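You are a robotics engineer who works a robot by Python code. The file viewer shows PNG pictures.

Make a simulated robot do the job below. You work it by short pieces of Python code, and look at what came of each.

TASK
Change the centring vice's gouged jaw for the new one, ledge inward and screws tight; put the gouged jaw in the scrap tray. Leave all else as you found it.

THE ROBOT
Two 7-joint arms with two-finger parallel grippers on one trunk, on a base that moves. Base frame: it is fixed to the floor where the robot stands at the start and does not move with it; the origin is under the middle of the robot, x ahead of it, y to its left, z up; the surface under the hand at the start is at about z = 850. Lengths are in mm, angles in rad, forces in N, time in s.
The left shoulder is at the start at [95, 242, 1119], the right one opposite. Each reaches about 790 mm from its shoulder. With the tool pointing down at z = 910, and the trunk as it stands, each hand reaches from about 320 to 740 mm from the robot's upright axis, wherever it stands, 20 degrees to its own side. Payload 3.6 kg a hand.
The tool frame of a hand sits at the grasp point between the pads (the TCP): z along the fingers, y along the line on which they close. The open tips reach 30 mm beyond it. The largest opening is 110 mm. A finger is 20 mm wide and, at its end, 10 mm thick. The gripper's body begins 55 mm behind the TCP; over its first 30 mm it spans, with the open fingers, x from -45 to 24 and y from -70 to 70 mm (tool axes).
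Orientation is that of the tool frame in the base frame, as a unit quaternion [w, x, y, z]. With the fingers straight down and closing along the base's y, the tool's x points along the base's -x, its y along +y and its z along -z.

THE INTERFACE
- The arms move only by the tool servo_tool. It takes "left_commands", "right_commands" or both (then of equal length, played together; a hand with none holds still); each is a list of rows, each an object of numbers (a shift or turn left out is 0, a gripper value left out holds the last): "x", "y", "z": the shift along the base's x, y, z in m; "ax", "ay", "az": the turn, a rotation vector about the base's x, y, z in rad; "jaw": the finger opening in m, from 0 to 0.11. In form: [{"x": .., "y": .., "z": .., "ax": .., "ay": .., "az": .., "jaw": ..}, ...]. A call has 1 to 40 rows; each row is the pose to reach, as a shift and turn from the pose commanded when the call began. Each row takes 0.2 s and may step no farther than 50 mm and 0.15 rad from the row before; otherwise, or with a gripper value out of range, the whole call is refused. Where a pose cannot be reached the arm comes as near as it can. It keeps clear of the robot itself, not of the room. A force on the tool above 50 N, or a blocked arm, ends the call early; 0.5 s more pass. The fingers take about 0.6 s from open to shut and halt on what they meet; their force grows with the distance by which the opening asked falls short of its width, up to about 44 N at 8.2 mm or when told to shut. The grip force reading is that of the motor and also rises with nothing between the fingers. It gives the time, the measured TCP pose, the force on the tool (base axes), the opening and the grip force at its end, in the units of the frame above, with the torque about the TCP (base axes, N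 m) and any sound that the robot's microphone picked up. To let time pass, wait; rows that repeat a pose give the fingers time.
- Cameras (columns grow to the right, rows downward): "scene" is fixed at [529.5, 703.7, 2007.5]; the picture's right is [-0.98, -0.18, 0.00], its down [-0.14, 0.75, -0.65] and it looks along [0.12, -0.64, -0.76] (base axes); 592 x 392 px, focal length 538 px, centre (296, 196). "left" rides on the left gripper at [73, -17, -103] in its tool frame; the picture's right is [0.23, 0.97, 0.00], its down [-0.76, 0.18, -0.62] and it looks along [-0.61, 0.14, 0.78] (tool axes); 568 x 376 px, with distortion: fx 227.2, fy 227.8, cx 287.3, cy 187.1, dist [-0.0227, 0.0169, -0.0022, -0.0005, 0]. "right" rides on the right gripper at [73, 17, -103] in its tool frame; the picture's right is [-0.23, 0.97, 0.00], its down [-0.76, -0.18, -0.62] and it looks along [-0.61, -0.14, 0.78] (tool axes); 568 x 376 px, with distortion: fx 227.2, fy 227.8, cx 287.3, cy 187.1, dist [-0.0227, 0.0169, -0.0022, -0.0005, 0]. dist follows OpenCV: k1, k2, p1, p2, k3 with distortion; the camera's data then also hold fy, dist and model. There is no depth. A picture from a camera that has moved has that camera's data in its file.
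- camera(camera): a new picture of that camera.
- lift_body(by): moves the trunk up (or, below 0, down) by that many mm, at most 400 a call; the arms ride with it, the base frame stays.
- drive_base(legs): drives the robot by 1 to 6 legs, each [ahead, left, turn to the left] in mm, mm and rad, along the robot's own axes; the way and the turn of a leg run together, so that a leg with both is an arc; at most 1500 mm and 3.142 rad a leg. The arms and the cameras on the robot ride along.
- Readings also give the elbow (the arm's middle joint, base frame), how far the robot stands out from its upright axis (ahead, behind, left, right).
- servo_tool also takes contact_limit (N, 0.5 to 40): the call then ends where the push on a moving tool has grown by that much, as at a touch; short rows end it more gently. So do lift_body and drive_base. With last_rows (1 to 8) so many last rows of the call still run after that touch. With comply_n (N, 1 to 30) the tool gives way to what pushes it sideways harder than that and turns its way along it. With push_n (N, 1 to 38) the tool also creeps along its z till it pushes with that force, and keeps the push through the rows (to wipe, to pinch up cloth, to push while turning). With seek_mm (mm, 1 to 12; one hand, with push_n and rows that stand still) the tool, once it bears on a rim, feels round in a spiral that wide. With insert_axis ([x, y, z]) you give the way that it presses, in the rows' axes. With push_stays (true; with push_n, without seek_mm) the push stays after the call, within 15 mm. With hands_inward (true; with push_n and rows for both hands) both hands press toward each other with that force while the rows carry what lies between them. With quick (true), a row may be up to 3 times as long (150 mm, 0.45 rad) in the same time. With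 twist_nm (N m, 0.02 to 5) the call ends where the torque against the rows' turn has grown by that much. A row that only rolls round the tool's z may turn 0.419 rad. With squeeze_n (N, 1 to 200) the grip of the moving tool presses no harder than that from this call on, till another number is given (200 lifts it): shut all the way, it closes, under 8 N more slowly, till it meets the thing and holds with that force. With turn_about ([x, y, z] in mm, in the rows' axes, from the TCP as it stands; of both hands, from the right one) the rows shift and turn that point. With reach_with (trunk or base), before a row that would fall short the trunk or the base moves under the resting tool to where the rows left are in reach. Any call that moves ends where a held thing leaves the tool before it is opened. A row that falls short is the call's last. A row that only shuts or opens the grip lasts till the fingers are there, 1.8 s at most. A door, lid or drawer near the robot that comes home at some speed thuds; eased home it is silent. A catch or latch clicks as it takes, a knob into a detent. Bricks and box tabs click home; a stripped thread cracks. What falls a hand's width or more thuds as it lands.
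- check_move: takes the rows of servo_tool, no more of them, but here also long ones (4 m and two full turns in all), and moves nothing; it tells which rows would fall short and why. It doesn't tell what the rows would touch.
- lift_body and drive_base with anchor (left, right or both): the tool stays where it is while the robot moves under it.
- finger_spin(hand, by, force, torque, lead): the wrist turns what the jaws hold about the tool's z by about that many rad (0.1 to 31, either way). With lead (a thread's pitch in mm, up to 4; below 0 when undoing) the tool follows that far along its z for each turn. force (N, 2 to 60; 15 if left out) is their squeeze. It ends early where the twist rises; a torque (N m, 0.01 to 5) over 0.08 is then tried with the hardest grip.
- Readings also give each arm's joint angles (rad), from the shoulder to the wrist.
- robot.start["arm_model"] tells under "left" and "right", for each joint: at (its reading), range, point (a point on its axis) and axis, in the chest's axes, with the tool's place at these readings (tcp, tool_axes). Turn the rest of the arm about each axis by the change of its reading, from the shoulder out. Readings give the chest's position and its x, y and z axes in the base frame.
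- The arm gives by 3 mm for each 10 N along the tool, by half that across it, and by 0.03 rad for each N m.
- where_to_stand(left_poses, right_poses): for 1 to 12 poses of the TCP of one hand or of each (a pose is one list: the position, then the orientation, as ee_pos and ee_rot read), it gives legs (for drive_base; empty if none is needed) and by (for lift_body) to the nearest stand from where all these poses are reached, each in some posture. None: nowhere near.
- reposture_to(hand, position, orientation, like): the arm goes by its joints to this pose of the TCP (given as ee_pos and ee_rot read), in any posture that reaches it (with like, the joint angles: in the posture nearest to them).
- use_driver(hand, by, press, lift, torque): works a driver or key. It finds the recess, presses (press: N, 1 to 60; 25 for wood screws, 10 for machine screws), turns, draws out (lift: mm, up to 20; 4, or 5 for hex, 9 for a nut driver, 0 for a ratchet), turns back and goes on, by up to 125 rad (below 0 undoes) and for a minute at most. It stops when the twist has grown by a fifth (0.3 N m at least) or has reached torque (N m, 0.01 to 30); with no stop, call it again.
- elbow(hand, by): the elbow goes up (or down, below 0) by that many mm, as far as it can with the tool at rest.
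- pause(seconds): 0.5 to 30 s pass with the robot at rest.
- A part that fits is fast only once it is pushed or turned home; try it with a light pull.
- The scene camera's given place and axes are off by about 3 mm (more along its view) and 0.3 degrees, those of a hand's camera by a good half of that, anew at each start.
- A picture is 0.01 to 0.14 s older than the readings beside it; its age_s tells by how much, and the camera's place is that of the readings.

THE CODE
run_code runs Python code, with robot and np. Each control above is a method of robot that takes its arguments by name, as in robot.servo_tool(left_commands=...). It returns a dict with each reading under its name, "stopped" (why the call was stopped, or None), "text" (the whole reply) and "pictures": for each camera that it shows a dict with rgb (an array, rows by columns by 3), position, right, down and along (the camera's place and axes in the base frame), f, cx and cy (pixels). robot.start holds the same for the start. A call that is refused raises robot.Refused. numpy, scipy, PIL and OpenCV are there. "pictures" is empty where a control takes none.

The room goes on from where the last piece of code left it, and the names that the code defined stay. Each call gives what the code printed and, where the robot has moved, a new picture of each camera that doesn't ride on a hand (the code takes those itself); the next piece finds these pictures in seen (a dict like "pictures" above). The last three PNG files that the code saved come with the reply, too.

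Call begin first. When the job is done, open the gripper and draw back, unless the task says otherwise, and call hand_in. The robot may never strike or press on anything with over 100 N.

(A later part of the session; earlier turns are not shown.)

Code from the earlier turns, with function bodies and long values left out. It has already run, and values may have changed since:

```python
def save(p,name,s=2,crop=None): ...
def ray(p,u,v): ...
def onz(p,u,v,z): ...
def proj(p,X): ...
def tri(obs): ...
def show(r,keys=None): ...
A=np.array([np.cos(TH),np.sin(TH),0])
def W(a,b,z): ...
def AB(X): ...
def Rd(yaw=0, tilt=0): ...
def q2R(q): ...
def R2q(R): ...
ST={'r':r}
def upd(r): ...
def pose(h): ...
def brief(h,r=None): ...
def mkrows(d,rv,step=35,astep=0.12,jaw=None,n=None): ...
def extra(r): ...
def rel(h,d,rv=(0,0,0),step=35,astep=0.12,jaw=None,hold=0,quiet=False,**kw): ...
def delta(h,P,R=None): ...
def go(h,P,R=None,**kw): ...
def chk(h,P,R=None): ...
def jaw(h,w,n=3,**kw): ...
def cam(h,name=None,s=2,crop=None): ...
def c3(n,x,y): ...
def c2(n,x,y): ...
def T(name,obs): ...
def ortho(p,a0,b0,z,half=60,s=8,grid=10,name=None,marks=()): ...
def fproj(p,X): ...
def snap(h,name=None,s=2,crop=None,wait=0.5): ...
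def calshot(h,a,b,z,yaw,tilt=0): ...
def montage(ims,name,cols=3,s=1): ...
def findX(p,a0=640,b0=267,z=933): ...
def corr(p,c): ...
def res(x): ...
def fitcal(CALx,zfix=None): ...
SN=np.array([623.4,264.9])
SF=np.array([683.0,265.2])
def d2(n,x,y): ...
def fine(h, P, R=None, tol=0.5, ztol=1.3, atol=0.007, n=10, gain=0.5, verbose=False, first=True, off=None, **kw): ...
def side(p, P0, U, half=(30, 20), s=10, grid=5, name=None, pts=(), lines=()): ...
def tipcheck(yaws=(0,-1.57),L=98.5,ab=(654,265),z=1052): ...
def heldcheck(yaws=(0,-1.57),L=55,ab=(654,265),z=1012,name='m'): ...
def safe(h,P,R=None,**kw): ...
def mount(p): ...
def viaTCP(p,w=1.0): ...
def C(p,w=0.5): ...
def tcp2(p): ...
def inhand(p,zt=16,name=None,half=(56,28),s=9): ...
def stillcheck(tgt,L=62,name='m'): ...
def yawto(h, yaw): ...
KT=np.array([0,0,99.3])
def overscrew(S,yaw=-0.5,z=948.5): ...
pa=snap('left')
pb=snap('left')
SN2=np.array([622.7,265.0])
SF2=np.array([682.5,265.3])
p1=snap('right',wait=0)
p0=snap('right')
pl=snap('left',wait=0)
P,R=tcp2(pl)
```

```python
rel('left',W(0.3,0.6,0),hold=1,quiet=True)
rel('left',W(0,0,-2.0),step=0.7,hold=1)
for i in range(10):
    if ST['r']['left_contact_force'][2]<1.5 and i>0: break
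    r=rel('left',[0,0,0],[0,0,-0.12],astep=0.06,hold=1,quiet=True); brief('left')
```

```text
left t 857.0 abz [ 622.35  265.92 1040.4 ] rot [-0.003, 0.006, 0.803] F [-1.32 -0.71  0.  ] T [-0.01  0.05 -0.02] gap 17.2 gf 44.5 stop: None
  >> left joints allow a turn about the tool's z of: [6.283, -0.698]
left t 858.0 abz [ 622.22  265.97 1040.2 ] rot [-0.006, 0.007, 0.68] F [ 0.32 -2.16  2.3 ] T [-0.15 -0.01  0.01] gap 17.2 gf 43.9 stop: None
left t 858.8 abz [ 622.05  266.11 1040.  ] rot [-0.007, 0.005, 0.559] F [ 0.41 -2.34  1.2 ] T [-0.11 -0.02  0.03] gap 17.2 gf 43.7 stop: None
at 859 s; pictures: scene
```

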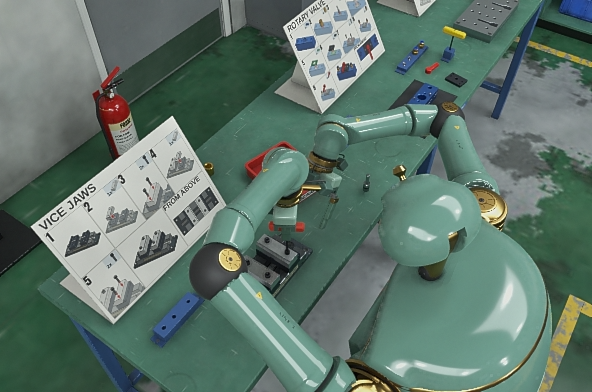

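```python
rel('left',W(0,-0.6,0),hold=1,quiet=True)
r=rel('left',[0,0,-6],step=0.6,contact_limit=6)
upd(robot.pause(seconds=0.5)); brief('left')
p0=snap('right',wait=0); pl=snap('left',wait=0); P,R=tcp2(pl); print('tip',AB(P+R.apply(KT)))
side(C(p0),W(*SN,945),A,half=(22,22),s=12,pts=[W(*SN,941.6)],name='m');
```

```text
left t 860.7 abz [ 622.38  265.38 1040.  ] rot [0.002, 0.002, 0.559] F [-0.47 -0.65  1.9 ] T [ 0.09  0.09 -0.02] gap 17.2 gf 43.9 stop: stopped in row 5 (left hand): the force on the tool changed by as much as was asked; the commanded pose now lies on the row's line, as far along as the tool got
  >> left joints allow a turn about the tool's z of: [6.283, -0.873] | stopped in row 5 (left hand): the force on the tool changed by as much as was asked; the commanded pose now lies on the row's line, as far along as the tool got
left t 861.2 abz [ 622.38  265.38 1040.  ] rot [0.003, 0.005, 0.559] F [-0.72 -0.11  2.2 ] T [ 0.06  0.11 -0.04] gap 17.2 gf 43.6 stop: None
tip [622.09 265.3  941.4 ]
at 861 s; pictures: scene, m.png
```

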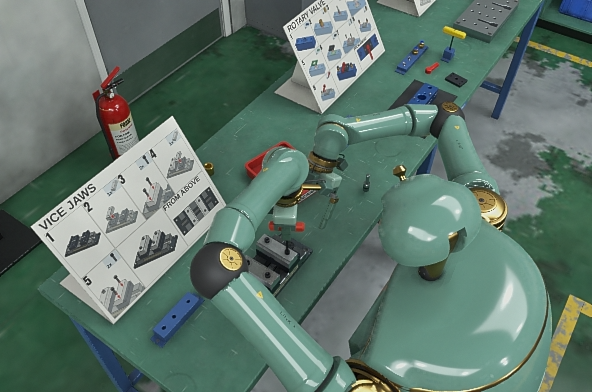

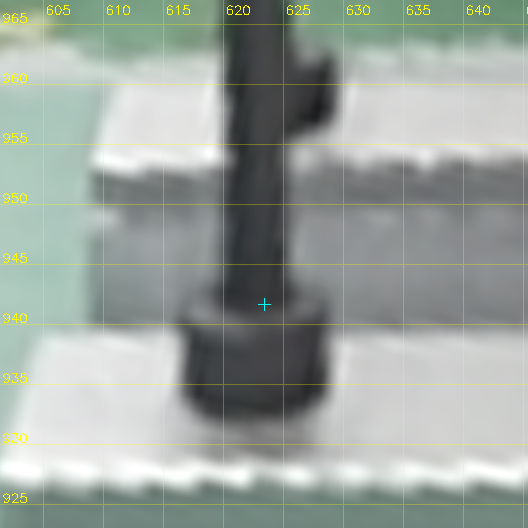

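```python
for i in range(6):
    r=rel('left',[0,0,0],[0,0,-0.2],astep=0.05,hold=2,quiet=True,push_n=6); brief('left')
    if pose('left')[0][2]<1038.2: break
extra(r)
```

```text
left t 862.5 abz [ 622.56  264.25 1036.9 ] rot [0.002, 0.0, 0.355] F [-0.64  0.92  5.6 ] T [ 0.08  0.01 -0.04] gap 17.2 gf 43.9 stop: None
  >> left joints allow a turn about the tool's z of: [6.109, -1.047]
at 863 s; pictures: scene
```

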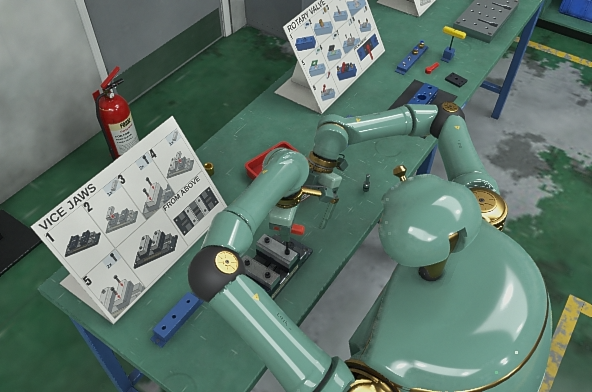

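```python
tot=0
for i in range(6):
    if ST['r']['left_joint angles'][6]<-2.0: break
    r=rel('left',[0,0,0],[0,0,-0.8],astep=0.08,hold=1,quiet=True,push_n=6,twist_nm=0.3); brief('left')
    if r['stopped']: break
print(ST['r']['left_joint angles']); extra(r)
```

```text
left t 865.0 abz [ 622.26  264.67 1036.8 ] rot [-0.002, -0.0, -0.444] F [-0.62  0.16  6.3 ] T [ 0.04  0.06 -0.01] gap 17.2 gf 44.3 stop: None
left t 867.4 abz [ 623.75  263.81 1037.  ] rot [0.002, 0.009, -1.243] F [-0.06 -0.36  2.8 ] T [-0.    0.1   0.01] gap 17.2 gf 44.3 stop: None
left t 869.9 abz [ 622.15  265.16 1036.3 ] rot [0.004, 0.006, -2.04] F [-1.72  1.85  4.4 ] T [ 0.06  0.04 -0.02] gap 17.2 gf 44.0 stop: None
left t 872.5 abz [ 622.19  265.3  1036.1 ] rot [0.002, 0.006, -2.845] F [-2.01  0.07  3.2 ] T [-0.01  0.11  0.  ] gap 17.2 gf 43.8 stop: None
left t 875.0 abz [ 622.15  265.16 1035.6 ] rot [0.002, 0.003, 2.641] F [-0.54  1.18  3.4 ] T [0.11 0.15 0.01] gap 17.2 gf 44.6 stop: None
left t 877.5 abz [ 622.14  264.94 1035.6 ] rot [0.002, 0.003, 1.848] F [-1.43  1.22  6.6 ] T [0.17 0.03 0.1 ] gap 17.2 gf 44.1 stop: None
[1.585, -0.068, -1.075, 1.543, 2.663, -2.876, -1.616]
  >> left joints allow a turn about the tool's z of: [1.222, -5.934]
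at 878 s; pictures: scene
```

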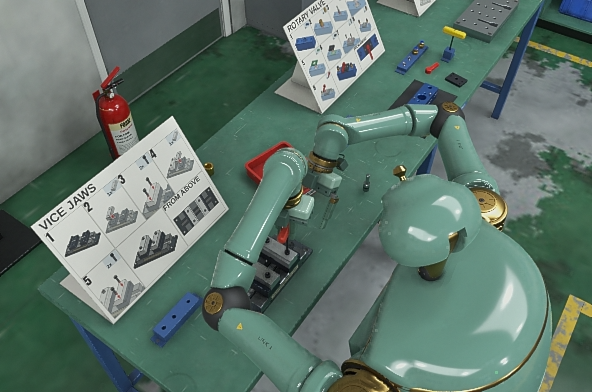

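```python
print(AB(ST['r']['left_elbow']))
def reengage(S,back,zin):
    rel('left',[0,0,11],step=2,quiet=True)
    rel('left',[0,0,0],[0,0,back],astep=0.25,hold=1,quiet=True)
    engage(S,zin)
def engage(S,zin,dirn=-1):
    p,R=pose('left'); yaw=(R*Rd().inv()).as_rotvec()[2]
    e=W(*S,944.5)-(p+R.apply(KT)); rel('left',e,(Rd(yaw)*R.inv()).as_rotvec(),step=2,hold=1,quiet=True,turn_about=[float(v) for v in R.apply(KT)])
    for i in range(3):
        pl=snap('left'); P,R=tcp2(pl); e=W(*S,944)-(P+R.apply(KT)); print('tip err',AB(e))
        if np.linalg.norm(e[:2])<0.8: break
        rel('left',e*0.6,hold=1,quiet=True)
    r=rel('left',[0,0,-9],step=0.7,contact_limit=4,quiet=True); brief('left')
    for i in range(7):
        if pose('left')[0][2]<zin: break
        r=rel('left',[0,0,0],[0,0,dirn*0.18],astep=0.05,hold=2,quiet=True,push_n=6); brief('left')
    return pose('left')[0][2]<zin
reengage(np.array([622.4,264.9]),4*np.pi/3+0.05,1037.8)
```

```text
[ 578.67  520.81 1093.8 ]
tip err [-0.52  1.4  -1.47]
tip err [-0.9   0.27 -1.24]
tip err [-0.21  0.58  0.36]
left t 887.2 abz [ 621.44  264.3  1041.  ] rot [0.003, -0.003, -0.208] F [-0.65  0.69  2.2 ] T [ 0.03  0.05 -0.03] gap 17.2 gf 44.0 stop: stopped in row 4 (left hand): the force on the tool changed by as much as was asked; the commanded pose now lies on the row's line, as far along as the tool got
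  >> left joints allow a turn about the tool's z of: [5.585, -1.571] | stopped in row 4 (left hand): the force on the tool changed by as much as was asked; the commanded pose now lies on the row's line, as far along as the tool got
left t 887.2 abz [ 621.44  264.3  1041.  ] rot [0.003, -0.003, -0.208] F [-0.65  0.69  2.2 ] T [ 0.03  0.05 -0.03] gap 17.2 gf 44.0 stop: stopped in row 4 (left hand): the force on the tool changed by as much as was asked; the commanded pose now lies on the row's line, as far along as the tool got
left t 888.5 abz [ 621.5   264.65 1041.  ] rot [-0.001, -0.013, -0.379] F [1.35 0.17 6.1 ] T [-0.02 -0.08  0.03] gap 17.2 gf 43.6 stop: None
left t 890.0 abz [ 621.47  263.76 1041.  ] rot [0.008, -0.007, -0.563] F [0.08 1.03 6.1 ] T [ 0.09 -0.1   0.03] gap 17.2 gf 44.4 stop: None
left t 891.4 abz [ 622.27  264.89 1041.9 ] rot [-0.006, -0.001, -0.74] F [-0.18 -0.08  6.7 ] T [ 0.02 -0.02 -0.01] gap 17.2 gf 43.6 stop: None
left t 892.8 abz [ 621.25  263.99 1039.4 ] rot [0.004, -0.01, -0.924] F [0.97 0.77 5.8 ] T [ 0.03 -0.1   0.03] gap 17.2 gf 44.2 stop: None
left t 894.1 abz [ 621.49  264.43 1039.4 ] rot [-0.005, -0.008, -1.101] F [ 0.57 -0.29  6.2 ] T [-0.02 -0.07  0.01] gap 17.2 gf 43.4 stop: None
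left t 895.5 abz [ 621.35  264.25 1039.4 ] rot [0.002, -0.008, -1.284] F [0.39 0.84 6.4 ] T [ 0.02 -0.05  0.  ] gap 17.2 gf 43.9 stop: None
left t 897.0 abz [ 621.45  264.52 1039.4 ] rot [-0.003, -0.007, -1.465] F [ 0.78 -0.74  6.  ] T [ 0.01 -0.09 -0.03] gap 17.2 gf 44.2 stop: None
at 897 s; pictures: scene
```

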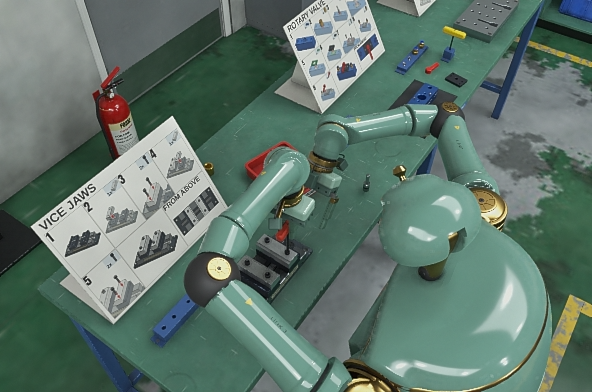

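```python
p0=snap('right'); side(C(p0),W(*SN,945),A,half=(22,22),s=12,pts=[W(*SN,941.6)],name='m');
rel('left',W(0.9,0.3,0),hold=1,push_n=6)
for i in range(8):
    if pose('left')[0][2]<1037.6: break
    r=rel('left',[0,0,0],[0,0,-0.15],astep=0.04,hold=2,quiet=True,push_n=7,twist_nm=0.3); brief('left')
```

```text
left t 898.0 abz [ 622.32  265.02 1041.7 ] rot [-0.004, -0.003, -1.462] F [-0.17  1.35  5.7 ] T [0.03 0.06 0.01] gap 17.2 gf 44.3 stop: None
  >> left joints allow a turn about the tool's z of: [4.363, -2.967]
left t 899.4 abz [ 623.88  264.97 1039.6 ] rot [-0.008, -0.006, -1.613] F [-1.07  0.17  6.3 ] T [0.09 0.15 0.02] gap 17.2 gf 43.3 stop: None
left t 900.8 abz [ 622.81  264.92 1040.4 ] rot [-0.002, -0.0, -1.765] F [-0.86  0.93  6.3 ] T [0.01 0.07 0.02] gap 17.2 gf 44.5 stop: None
left t 902.2 abz [ 623.44  265.21 1041.  ] rot [-0.008, -0.009, -1.913] F [-0.59 -0.16  6.7 ] T [-0.02  0.02  0.03] gap 17.2 gf 44.1 stop: None
left t 903.6 abz [ 622.15  264.18 1041.4 ] rot [0.007, -0.008, -2.063] F [0.64 1.5  6.1 ] T [-0.02 -0.07 -0.02] gap 17.2 gf 44.2 stop: None
left t 905.1 abz [ 622.48  264.44 1041.4 ] rot [-0.004, -0.006, -2.215] F [ 0.49 -0.11  5.8 ] T [-0.04  0.01  0.02] gap 17.2 gf 44.0 stop: None
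left t 906.5 abz [ 622.46  263.99 1041.4 ] rot [0.0, 0.0, -2.361] F [0.59 0.16 5.2 ] T [ 0.02 -0.05  0.03] gap 17.2 gf 44.2 stop: None
left t 907.9 abz [ 622.92  264.2  1041.3 ] rot [-0.008, -0.002, -2.512] F [0.07 0.58 6.3 ] T [ 0.    0.   -0.01] gap 17.2 gf 44.1 stop: None
left t 909.3 abz [ 622.75  264.56 1041.4 ] rot [-0.004, -0.007, -2.665] F [-0.78 -0.46  4.7 ] T [-0.15 -0.03  0.01] gap 17.2 gf 43.9 stop: None
at 909 s; pictures: scene, m.png
```

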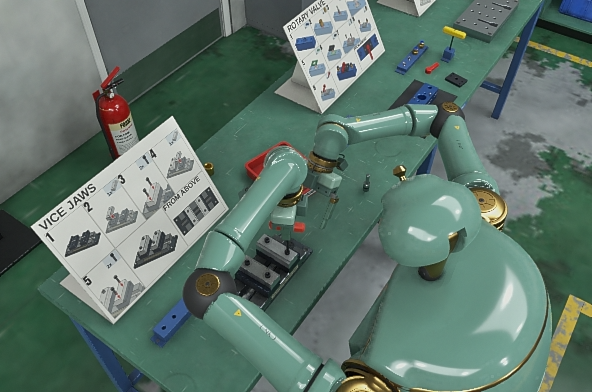

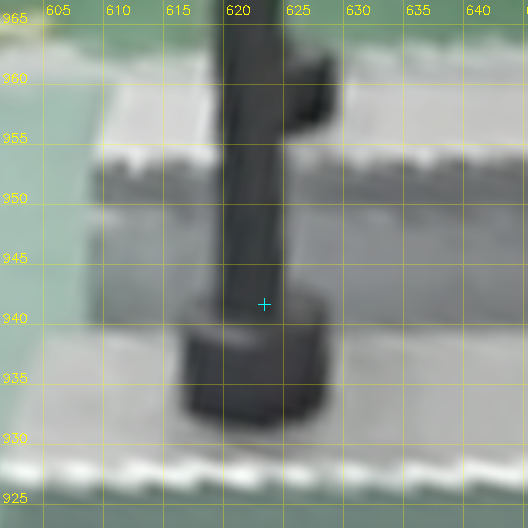

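```python
def tip(): p,R=pose('left'); return AB(p+R.apply(KT))
def seekin(S,yaw,seek=2.5):
    rel('left',[0,0,5],step=2,quiet=True)
    yawto('left',yaw)
    p,R=pose('left'); e=W(*S,944)-(p+R.apply(KT))
    rel('left',e,(Rd(yaw)*R.inv()).as_rotvec(),step=2,hold=1,quiet=True,turn_about=[float(v) for v in R.apply(KT)])
    pl=snap('left'); P,R=tcp2(pl); e=W(*S,943)-(P+R.apply(KT)); print('tip err',AB(e))
    rel('left',e*0.6,hold=1,quiet=True)
    r=upd(robot.servo_tool(left_commands=[{'x':0}]*4,push_n=8,seek_mm=seek)); brief('left'); extra(r); print('tip',tip())
seekin(np.array([622.3,265.0]),-0.19)
p0=snap('right'); side(C(p0),W(*SN,945),A,half=(22,22),s=12,pts=[W(*SN,941.6)],name='m');
```

```text
tip err [ 0.93 -0.41 -1.14]
left t 931.9 abz [ 622.39  265.83 1036.  ] rot [-0.003, -0.015, -0.203] F [ 5.4  -0.29  7.6 ] T [-0.02 -0.43  0.04] gap 17.2 gf 44.1 stop: None
  >> left joints allow a turn about the tool's z of: [5.585, -1.571] | the left tool went since the first touch: [-0.2, -0.5, -0.7]
tip [623.84 265.39 936.71]
at 932 s; pictures: scene, m.png
```

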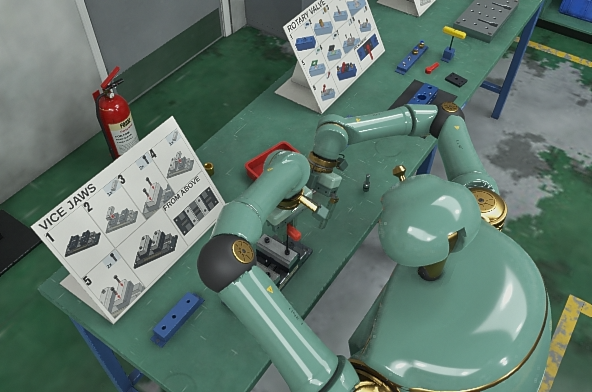

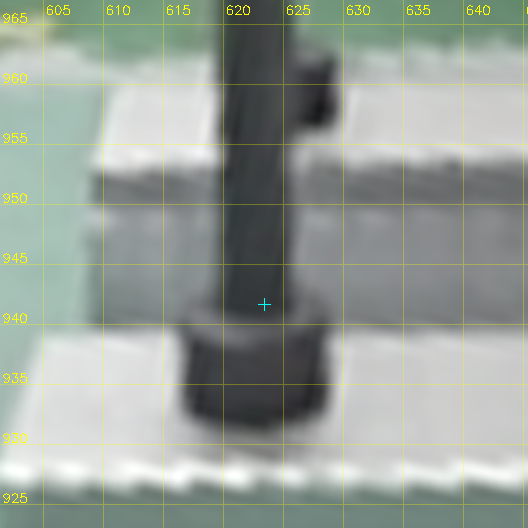

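```python
def relax(n=3):
    for i in range(n):
        r=upd(robot.pause(seconds=0.6)); F=np.array(r['left_contact_force'],float); F[2]=0
        if np.linalg.norm(F)<1.5: break
        rel('left',F*0.35,hold=1,quiet=True)
    brief('left')
relax()
LOG=[]
def tighten(tmax,da=0.08,n=25,push=8):
    for i in range(n):
        r=rel('left',[0,0,0],[0,0,-da],astep=0.04,hold=2,quiet=True,push_n=push)
        p,R=pose('left'); y=(R*Rd().inv()).as_rotvec()[2]; tz=r['left_torque'][2]
        print('yaw %.3f Tz %.2f gap %.1f gf %.1f z %.1f F'%(y,tz,r['left_finger_gap'],r['left_gripper_force'],p[2]),AB(r['left_contact_force'])); LOG.append((y,tz))
        if tz>tmax or r['stopped'] or r['left_finger_gap']>19.5: break
tighten(0.6)
```

```text
left t 935.6 abz [ 622.7   265.64 1036.  ] rot [-0.002, -0.009, -0.187] F [1.44 0.22 8.7 ] T [ 0.04 -0.19  0.03] gap 17.2 gf 43.8 stop: None
yaw -0.263 Tz 0.12 gap 17.2 gf 44.4 z 1036.0 F [1.96 1.   7.9 ]
yaw -0.346 Tz 0.09 gap 17.2 gf 44.2 z 1036.0 F [0.63 1.27 8.1 ]
yaw -0.420 Tz 0.17 gap 17.2 gf 44.2 z 1036.0 F [-0.16  0.59  8.4 ]
yaw -0.502 Tz 0.17 gap 17.2 gf 44.1 z 1036.0 F [0.83 0.6  8.2 ]
yaw -0.579 Tz 0.21 gap 17.2 gf 44.1 z 1035.7 F [0.5  0.12 8.4 ]
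yaw -0.660 Tz 0.21 gap 17.2 gf 44.2 z 1035.7 F [-0.26  0.32  7.5 ]
yaw -0.735 Tz 0.25 gap 17.2 gf 43.8 z 1035.7 F [0.1  0.26 8.7 ]
yaw -0.817 Tz 0.25 gap 17.2 gf 43.8 z 1035.7 F [ 0.22 -0.01  7.4 ]
yaw -0.896 Tz 0.30 gap 17.2 gf 43.9 z 1035.6 F [-0.24  0.77  8.6 ]
yaw -0.975 Tz 0.34 gap 17.2 gf 44.1 z 1034.3 F [-0.77 -1.45  6.8 ]
yaw -1.057 Tz 0.30 gap 17.2 gf 44.5 z 1034.3 F [-1.37 -0.84  8.3 ]
yaw -1.138 Tz 0.33 gap 17.2 gf 43.7 z 1034.3 F [-1.22 -0.22  7.5 ]
yaw -1.216 Tz 0.44 gap 17.2 gf 44.5 z 1034.3 F [-1.58 -0.39  8.  ]
yaw -1.294 Tz 0.41 gap 17.2 gf 43.6 z 1034.3 F [ 0.26 -0.32  7.8 ]
yaw -1.369 Tz 0.45 gap 17.2 gf 44.0 z 1034.3 F [-1.06  1.61  8.3 ]
yaw -1.448 Tz 0.44 gap 17.2 gf 44.1 z 1034.3 F [-1.85  0.92  7.5 ]
yaw -1.535 Tz 0.44 gap 17.2 gf 43.8 z 1034.3 F [-1.99  1.95  8.6 ]
yaw -1.614 Tz 0.53 gap 17.3 gf 44.1 z 1034.3 F [-1.25  1.3   9.  ]
yaw -1.692 Tz 0.52 gap 17.3 gf 44.4 z 1034.3 F [-1.11  1.47  7.8 ]
yaw -1.768 Tz 0.59 gap 17.3 gf 44.3 z 1034.3 F [-2.34  2.01  8.3 ]
yaw -1.845 Tz 0.66 gap 17.3 gf 44.1 z 1034.3 F [-2.86  1.22  6.6 ]
at 957 s; pictures: scene
```

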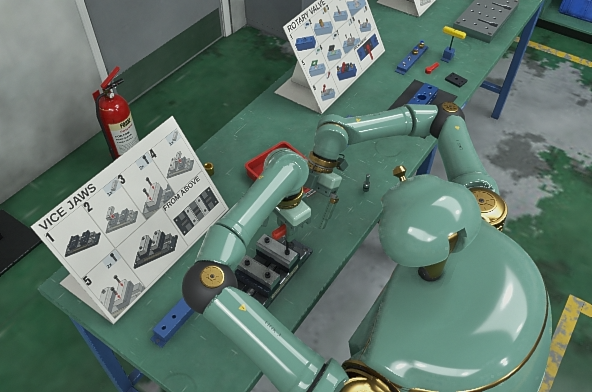

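```python
relax()
tighten(1.2,da=0.12,n=14)
print(ST['r']['left_joint angles'],AB(ST['r']['left_elbow']))
```

```text
left t 957.6 abz [ 622.17  264.63 1034.3 ] rot [-0.005, -0.001, -1.852] F [-0.58  1.27  7.3 ] T [-0.14 -0.02  0.47] gap 17.3 gf 44.1 stop: None
yaw -1.963 Tz 0.64 gap 17.3 gf 43.5 z 1034.3 F [-2.8  1.8  5.8]
yaw -2.082 Tz 0.67 gap 17.3 gf 44.0 z 1034.3 F [-0.81  1.06  8.3 ]
yaw -2.201 Tz 0.71 gap 17.4 gf 44.2 z 1034.2 F [-2.05  1.37  6.8 ]
yaw -2.318 Tz 0.75 gap 17.4 gf 43.7 z 1034.2 F [-2.91  1.31  5.9 ]
yaw -2.440 Tz 0.78 gap 17.4 gf 44.3 z 1034.2 F [-1.11 -2.15  6.6 ]
yaw -2.556 Tz 0.93 gap 17.5 gf 44.2 z 1034.2 F [ 0.39 -1.58  7.2 ]
yaw -2.673 Tz 1.06 gap 17.8 gf 43.4 z 1034.1 F [ 0.8  -2.71  8.4 ]
yaw -2.789 Tz 1.20 gap 20.0 gf 44.0 z 1033.8 F [-0.28  2.07  9.7 ]
[1.866, 0.033, -1.403, 1.552, 2.423, -2.166, -0.497] [ 583.06  546.65 1174.1 ]
at 968 s; pictures: scene
```

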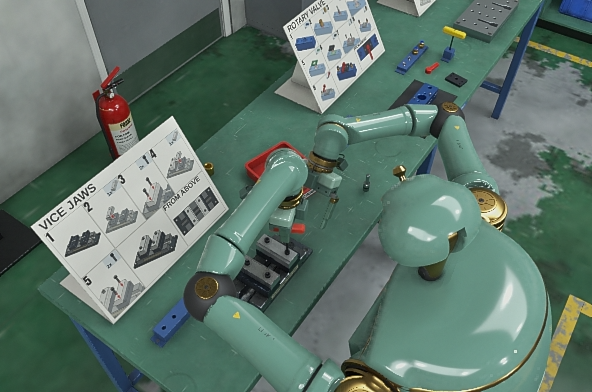

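```python
def unload():
    for i in range(8):
        r=rel('left',[0,0,0],[0,0,0.045],hold=2,quiet=True); brief('left')
        if r['left_torque'][2]<0.12: break
    rel('left',[0,0,16],step=2,contact_limit=15)
unload()
tipcheck((-1.57,0),L=99.3,z=1058)
pa=snap('left'); inhand(pa,zt=-7.4,half=(45,15),s=11,name='a');
```

```text
left t 968.4 abz [ 622.56  264.25 1034.7 ] rot [0.003, -0.002, -2.765] F [-0.74 -1.76  6.8 ] T [0.08 0.   0.73] gap 19.6 gf 44.1 stop: None
left t 969.1 abz [ 622.79  264.47 1034.6 ] rot [0.008, 0.002, -2.715] F [ 0.25 -1.75  5.5 ] T [ 0.06 -0.01  0.72] gap 18.9 gf 43.9 stop: None
left t 969.8 abz [ 622.83  264.38 1034.5 ] rot [0.008, 0.002, -2.671] F [-0.28  2.07  6.3 ] T [-0.04 -0.01  0.65] gap 17.4 gf 44.1 stop: None
left t 970.5 abz [ 622.7   264.43 1034.5 ] rot [0.005, 0.001, -2.641] F [ 0.58 -0.07  5.6 ] T [-0.06 -0.01  0.33] gap 17.5 gf 43.9 stop: None
left t 971.2 abz [ 622.08  264.59 1034.4 ] rot [0.009, -0.004, -2.604] F [ 1.17 -1.12  6.2 ] T [-0.01 -0.1   0.01] gap 17.3 gf 44.2 stop: None
left t 973.2 abz [ 622.99  265.   1047.1 ] rot [0.003, 0.001, -2.604] F [ 0.13 -0.05 -0.6 ] T [-0.01 -0.02 -0.03] gap 17.2 gf 43.5 stop: None
  >> left joints allow a turn about the tool's z of: [3.142, -4.014]
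at 979 s; pictures: scene, m.png, a.png
```

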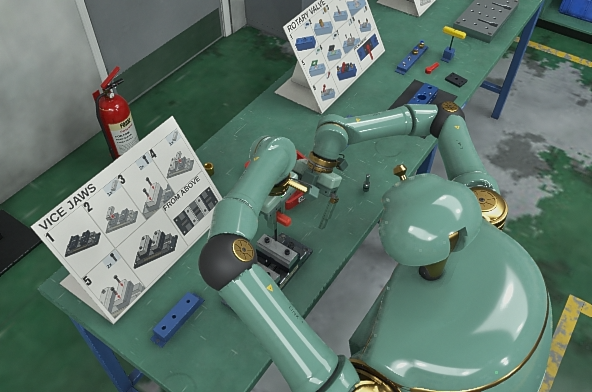

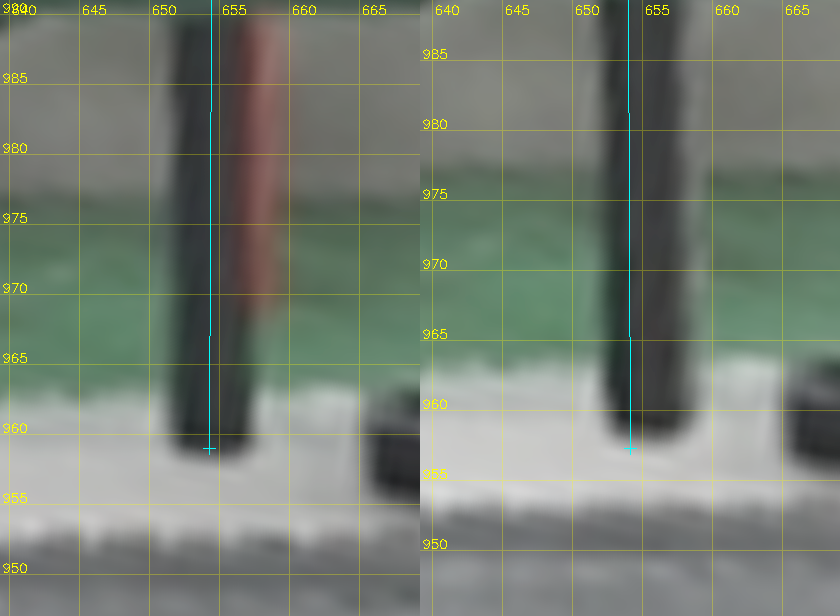

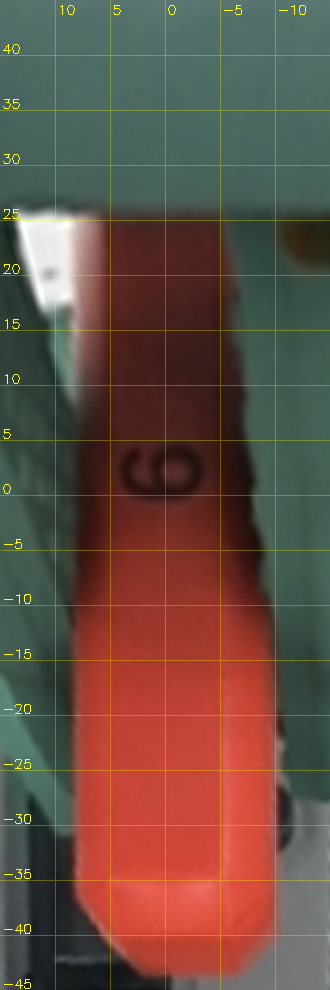

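```python
KT=np.array([-1.0,0,98.4])
SF2=np.array([682.3,265.4])
p0=overscrew(SF2,yaw=-2.0,z=948.0)
r=upd(robot.use_driver(hand='left',by=15,press=10,lift=5,torque=0.9)); brief('left'); extra(r)
p1=snap('right')
montage([side(C(p),W(*SF,945),A,half=(22,22),s=12,pts=[W(*SF,941.6)]) for p in(p0,p1)],'m',2)
```

```text
tip err [-1.63  1.74 -1.61]
tip err [-0.59  0.79 -1.81]
tip err [-0.44 -0.74  1.69]
left t 1035.1 abz [ 682.6  266.3 1034.6] rot [0.004, 0.003, -1.23] F [-0.43  0.46 -0.6 ] T [ 0.02  0.03 -0.03] gap 17.3 gf 43.9 stop: the grip bears no more twist
  >> turned: 7.505 | stopped: the grip bears no more twist
at 1036 s; pictures: scene, m.png
```

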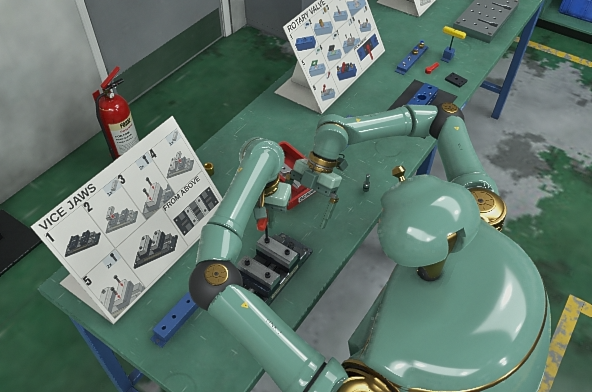

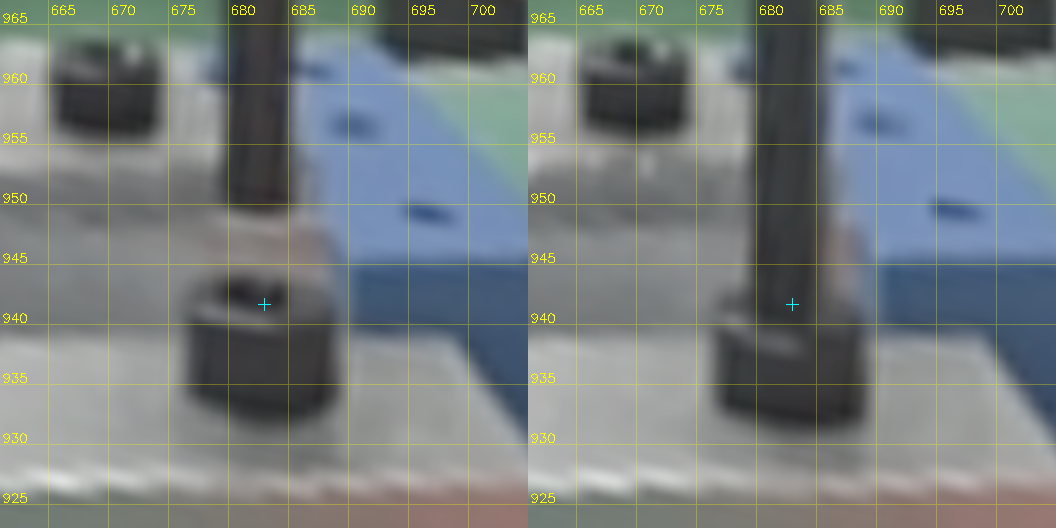

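```python
print(ST['r']['left_joint angles'])
tighten(1.08,da=0.07,n=20)
```

```text
[1.965, -0.009, -1.545, 1.283, 2.431, -2.028, 0.75]
yaw -1.273 Tz 0.66 gap 17.3 gf 44.4 z 1034.5 F [-0.58  1.27  7.4 ]
yaw -1.342 Tz 0.78 gap 17.2 gf 44.1 z 1034.5 F [-2.18 -1.98  6.5 ]
yaw -1.408 Tz 0.85 gap 17.2 gf 43.6 z 1034.5 F [-0.79 -1.9   7.8 ]
yaw -1.478 Tz 0.87 gap 17.3 gf 44.3 z 1034.5 F [-1.44 -2.63  6.  ]
yaw -1.542 Tz 0.97 gap 17.3 gf 43.6 z 1034.4 F [-1.48 -1.33  7.1 ]
yaw -1.616 Tz 0.92 gap 17.3 gf 44.2 z 1034.4 F [-0.65 -4.36  6.9 ]
yaw -1.682 Tz 0.98 gap 18.7 gf 43.6 z 1034.2 F [ 1.36 -0.81  7.  ]
yaw -1.754 Tz 1.15 gap 20.3 gf 44.0 z 1033.7 F [-0.75  0.21  7.1 ]
at 1044 s; pictures: scene
```

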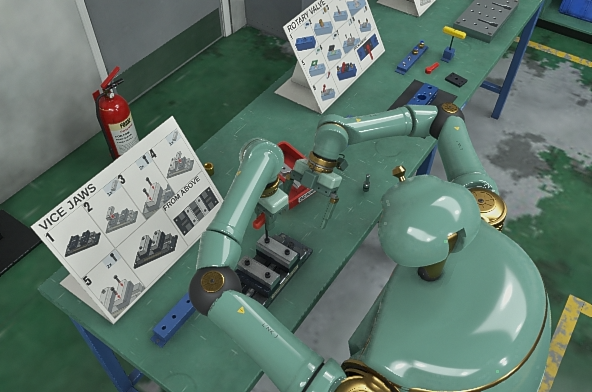

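```python
unload()
rel('left',[0,0,6],quiet=True)
tipcheck((-1.57,-3.0,0),L=98.0,z=1058)
pa=snap('left'); inhand(pa,zt=-7.4,half=(45,15),s=11,name='a');
```

```text
left t 1044.4 abz [ 682.92  267.55 1033.5 ] rot [0.005, -0.001, -1.717] F [-1.51  0.19  7.4 ] T [0.3  0.27 0.97] gap 19.6 gf 43.9 stop: None
left t 1045.1 abz [ 682.92  267.55 1033.4 ] rot [0.0, -0.002, -1.672] F [-1.52  1.4   6.8 ] T [-0.15 -0.01  0.82] gap 18.9 gf 43.9 stop: None
left t 1045.8 abz [ 683.01  267.59 1033.3 ] rot [-0.001, -0.005, -1.637] F [-2.81  1.36  7.8 ] T [0.05 0.02 0.57] gap 17.7 gf 44.5 stop: None
left t 1046.5 abz [ 682.96  267.68 1033.2 ] rot [-0.001, -0.005, -1.602] F [-2.81  0.15  8.2 ] T [0.06 0.06 0.39] gap 17.1 gf 43.8 stop: None
left t 1047.2 abz [ 683.24  266.59 1033.  ] rot [-0.006, -0.004, -1.567] F [-0.88  0.48  8.  ] T [ 0.02  0.03 -0.01] gap 17.1 gf 43.9 stop: None
left t 1049.7 abz [ 684.52  264.98 1044.2 ] rot [-0.004, -0.001, -1.567] F [-0.12 -0.94 -0.6 ] T [ 0.01 -0.    0.01] gap 17.0 gf 43.7 stop: None
  >> left joints allow a turn about the tool's z of: [4.014, -2.967]
at 1059 s; pictures: scene, m.png, a.png
```

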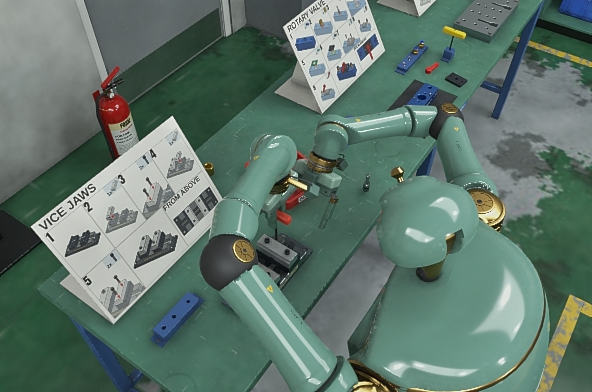

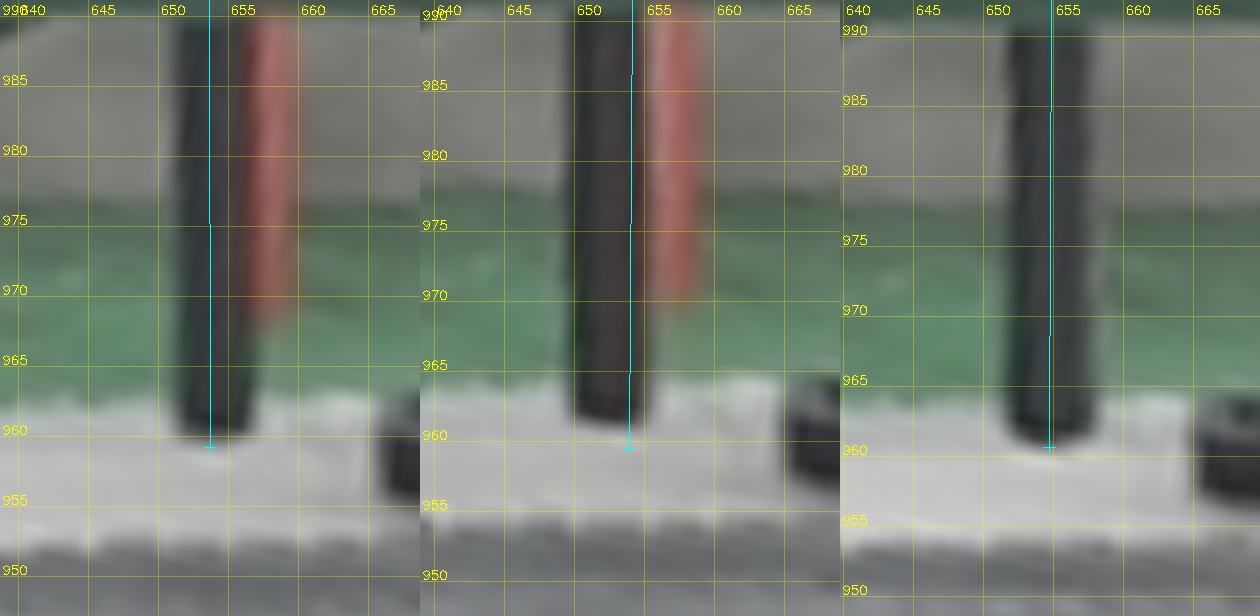

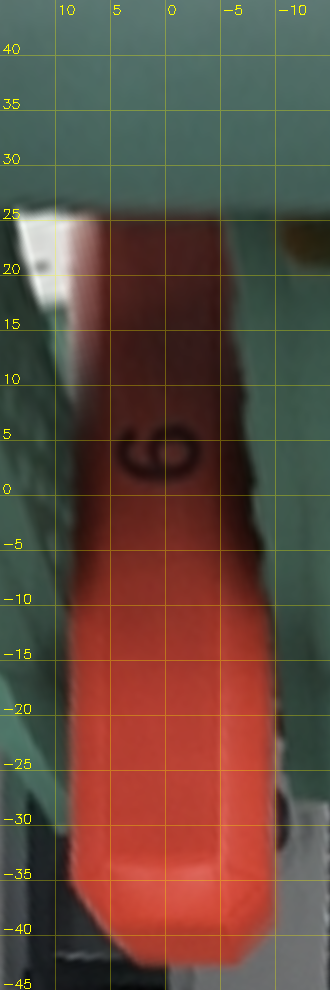

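```python
KT=np.array([-0.8,0,96.4])
SN3=np.array([622.6,265.0])
yawto('left',-0.46)
safe('left',W(SN3[0]-0.7,SN3[1]+0.3,1048),Rd(-0.46),quiet=True)
seekin(SN3,-0.46)
p0=snap('right'); side(C(p0),W(*SN,945),A,half=(22,22),s=12,pts=[W(*SN,941.6)],name='m');
```

```text
tip err [ 0.11  1.38 -1.4 ]
left t 1081.4 abz [ 621.38  262.73 1032.  ] rot [0.021, -0.004, -0.466] F [-4.5   2.89  9.3 ] T [0.21 0.28 0.07] gap 17.0 gf 43.4 stop: None
  >> left joints allow a turn about the tool's z of: [5.236, -1.92] | the left tool went since the first touch: [-1.5, -0.1, -5.1]
tip [622.91 264.28 935.62]
at 1082 s; pictures: scene, m.png
```

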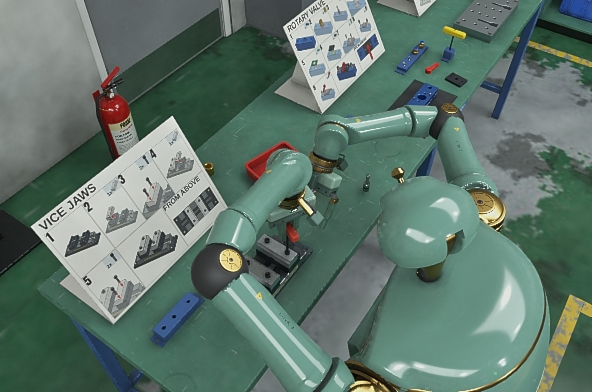

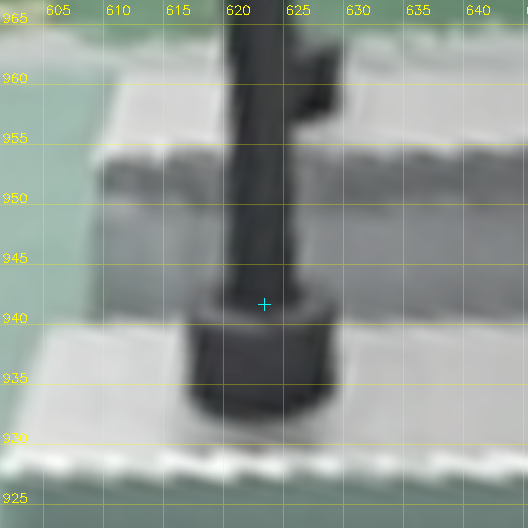

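```python
relax()
tighten(1.05,da=0.05,n=12)
unload()
rel('left',[0,0,6],quiet=True)
tipcheck((-1.57,-3.0,0),L=96.0,z=1056)
```

```text
left t 1084.8 abz [ 620.37  263.26 1032.9 ] rot [0.028, -0.015, -0.451] F [-0.34  0.5   5.4 ] T [0.08 0.1  0.  ] gap 17.0 gf 43.7 stop: None
yaw -0.489 Tz 0.24 gap 17.0 gf 44.1 z 1032.9 F [-0.7   1.77  9.3 ]
yaw -0.527 Tz 0.70 gap 17.1 gf 43.6 z 1032.0 F [0.06 3.98 8.  ]
yaw -0.563 Tz 1.14 gap 17.4 gf 44.0 z 1032.0 F [-0.37  5.65  7.9 ]
left t 1088.8 abz [ 621.29  265.11 1032.6 ] rot [0.018, -0.008, -0.538] F [0.11 2.9  6.4 ] T [-0.07  0.03  0.47] gap 17.4 gf 44.4 stop: None
left t 1089.4 abz [ 622.26  263.46 1033.3 ] rot [0.02, -0.008, -0.507] F [-0.65  1.9   8.9 ] T [0.04 0.05 0.07] gap 17.2 gf 44.2 stop: None
left t 1091.2 abz [ 622.02  263.02 1033.4 ] rot [0.027, -0.011, -0.511] F [-0.66  1.46 -2.8 ] T [-0.05 -0.03  0.08] gap 17.1 gf 43.9 stop: stopped in row 7 (left hand): the force on the tool changed by as much as was asked; the commanded pose now lies on the row's line, as far along as the tool got
  >> left joints allow a turn about the tool's z of: [5.236, -1.92] | stopped in row 7 (left hand): the force on the tool changed by as much as was asked; the commanded pose now lies on the row's line, as far along as the tool got
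left t 1094.0 abz [ 643.53  249.08 1040.5 ] rot [0.005, -0.024, -1.479] F [ 30.76 -33.8    6.5 ] T [-0.16 -0.2  -0.25] gap 4.6 gf 37.6 stop: stopped in row 2 (left hand): the force on the tool passed its limit at 55 N (the readings are from after the stop); the commanded pose is now the measured one
  >> left joints allow a turn about the tool's z of: [4.189, -2.967] | stops so far: 1, the hardest at 55 N | stopped in row 2 (left hand): the force on the tool passed its limit at 55 N (the readings are from after the stop); the commanded pose is now the measured one
at 1101 s; hardest force stop 55 N; pictures: scene, m.png
```

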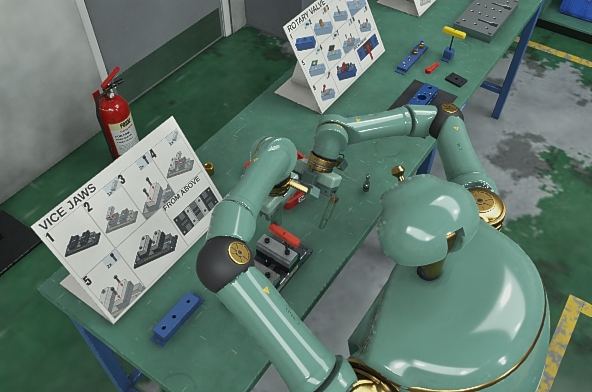

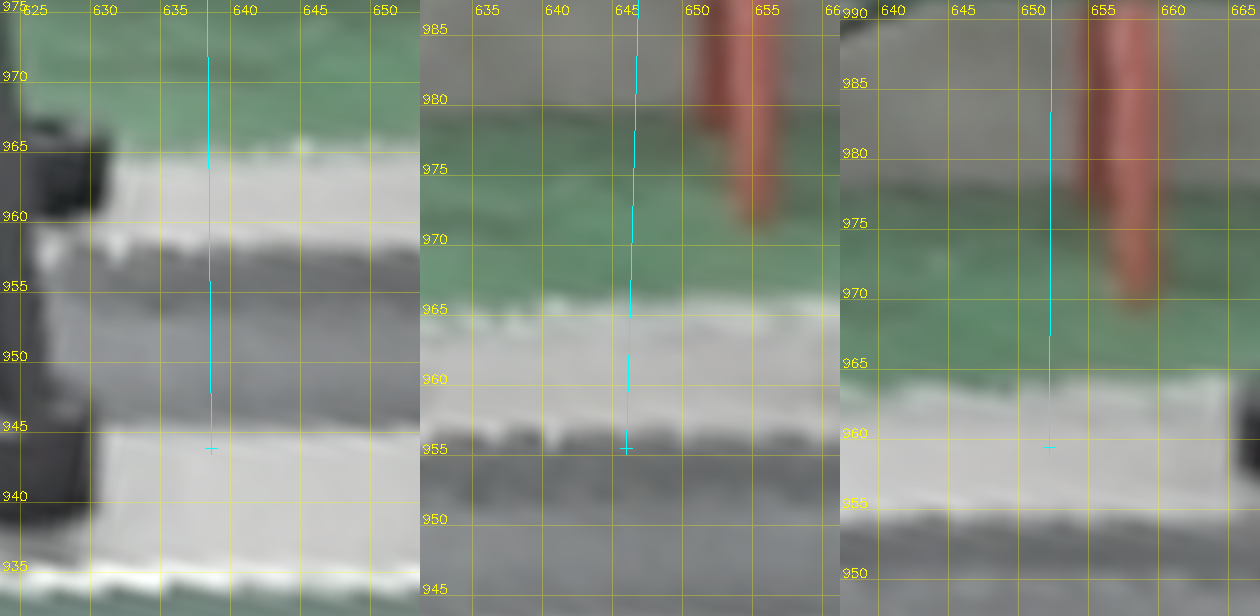

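```python
upd(robot.pause(seconds=0.6)); brief('left')
pl=snap('left','x1',2,wait=0); pr=snap('right','x2',2,wait=0)
save(seen['scene'],'a.png',7,(220,170,350,310))
```

```text
left t 1102.1 abz [ 652.43  265.98 1055.4 ] rot [0.002, 0.002, 0.004] F [ 7.84 -9.51  3.4 ] T [-0.22 -0.22 -0.07] gap 0.0 gf 33.5 stop: None
at 1102 s; pictures: scene, x1.png, x2.png, a.png
```

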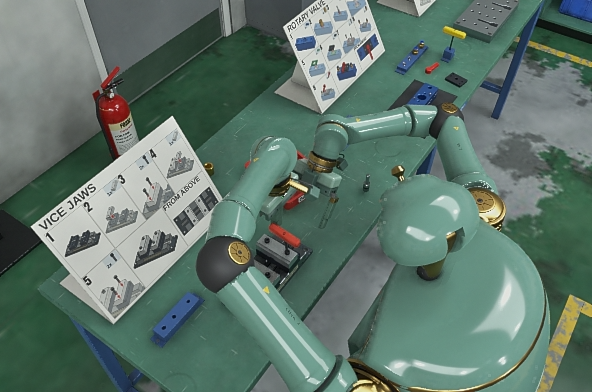

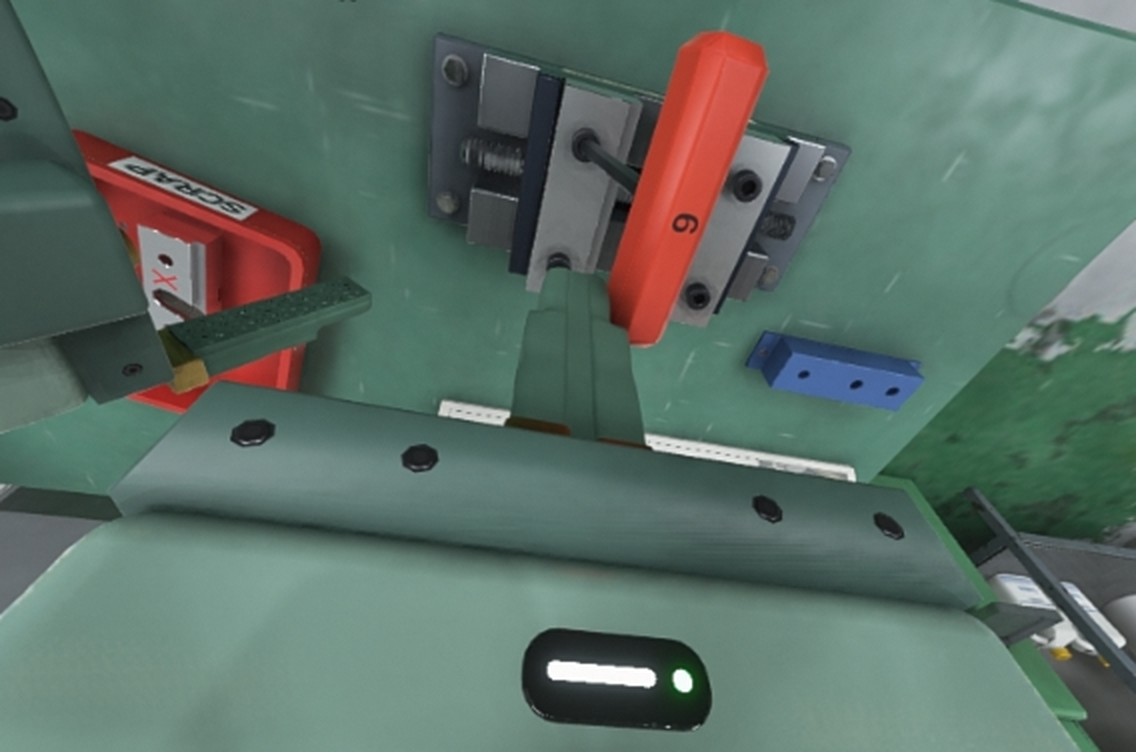

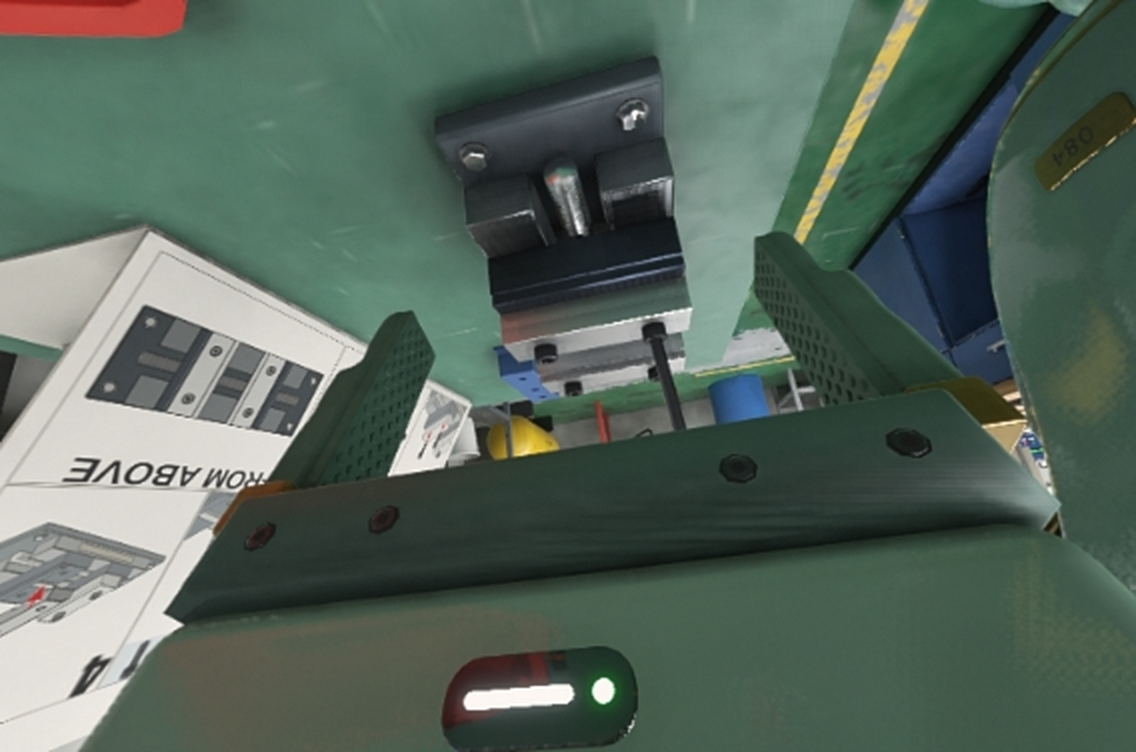

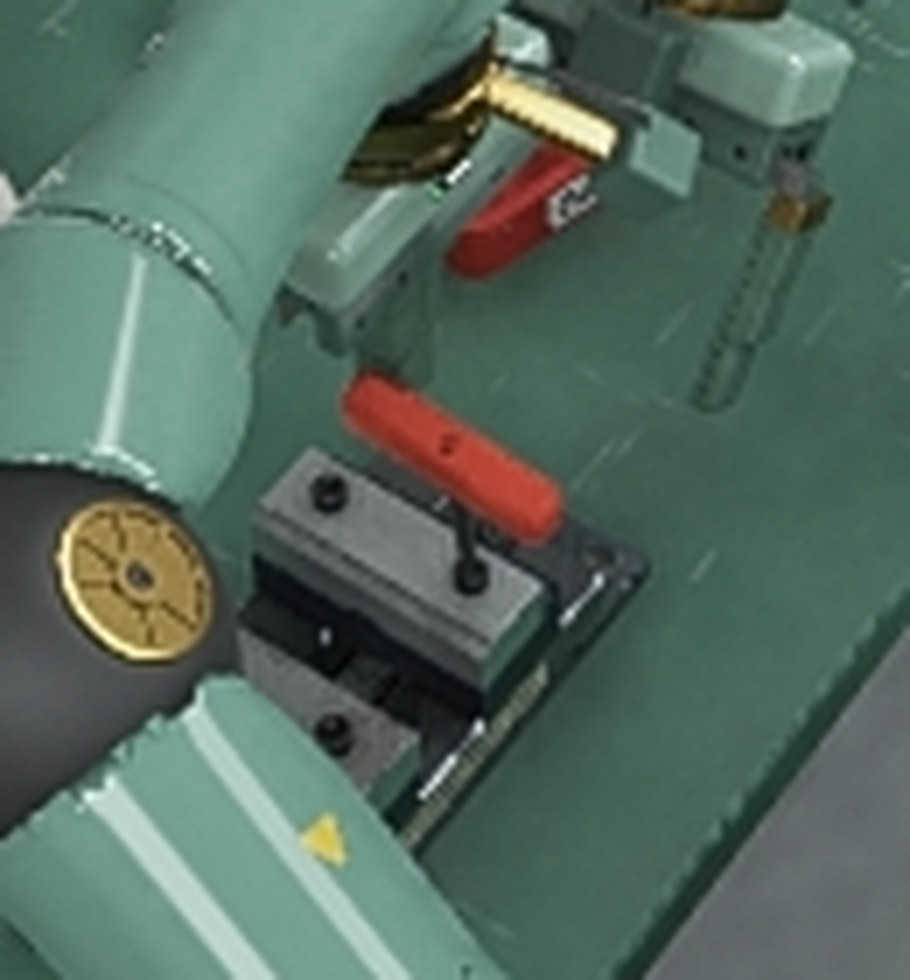

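```python
print('six',AB(onz(C(pl),685/2,224/2,1041)))
ims=[]
for i in range(12):
    r=rel('left',W(0.3,-2,0),step=0.7,hold=1,quiet=True); brief('left')
    p=snap('left',wait=0); ims.append(p)
    if np.linalg.norm(r['left_contact_force'])<1.6 or r['stopped']: break
print(len(ims))
montage(list(ims[::max(1,len(ims)//3)][:3])+[ims[-1]],'m',2,1.4)
```

```text
six [ 615.24  288.   1041.  ]
left t 1102.9 abz [ 651.51  265.34 1055.5 ] rot [0.003, 0.005, 0.004] F [ 6.81 -7.23  3.4 ] T [-0.17 -0.18 -0.07] gap 0.0 gf 34.5 stop: None
left t 1103.9 abz [ 650.19  266.06 1053.5 ] rot [0.01, 0.012, 0.002] F [ 1.61 -2.34  2.3 ] T [-0.05 -0.02 -0.02] gap 0.0 gf 34.2 stop: None
left t 1104.9 abz [ 648.63  263.7  1050.6 ] rot [0.012, 0.013, 0.01] F [ 0.93 -0.35  0.6 ] T [ 0.02 -0.05 -0.01] gap 0.0 gf 33.8 stop: None
3
at 1105 s; pictures: scene, m.png
```

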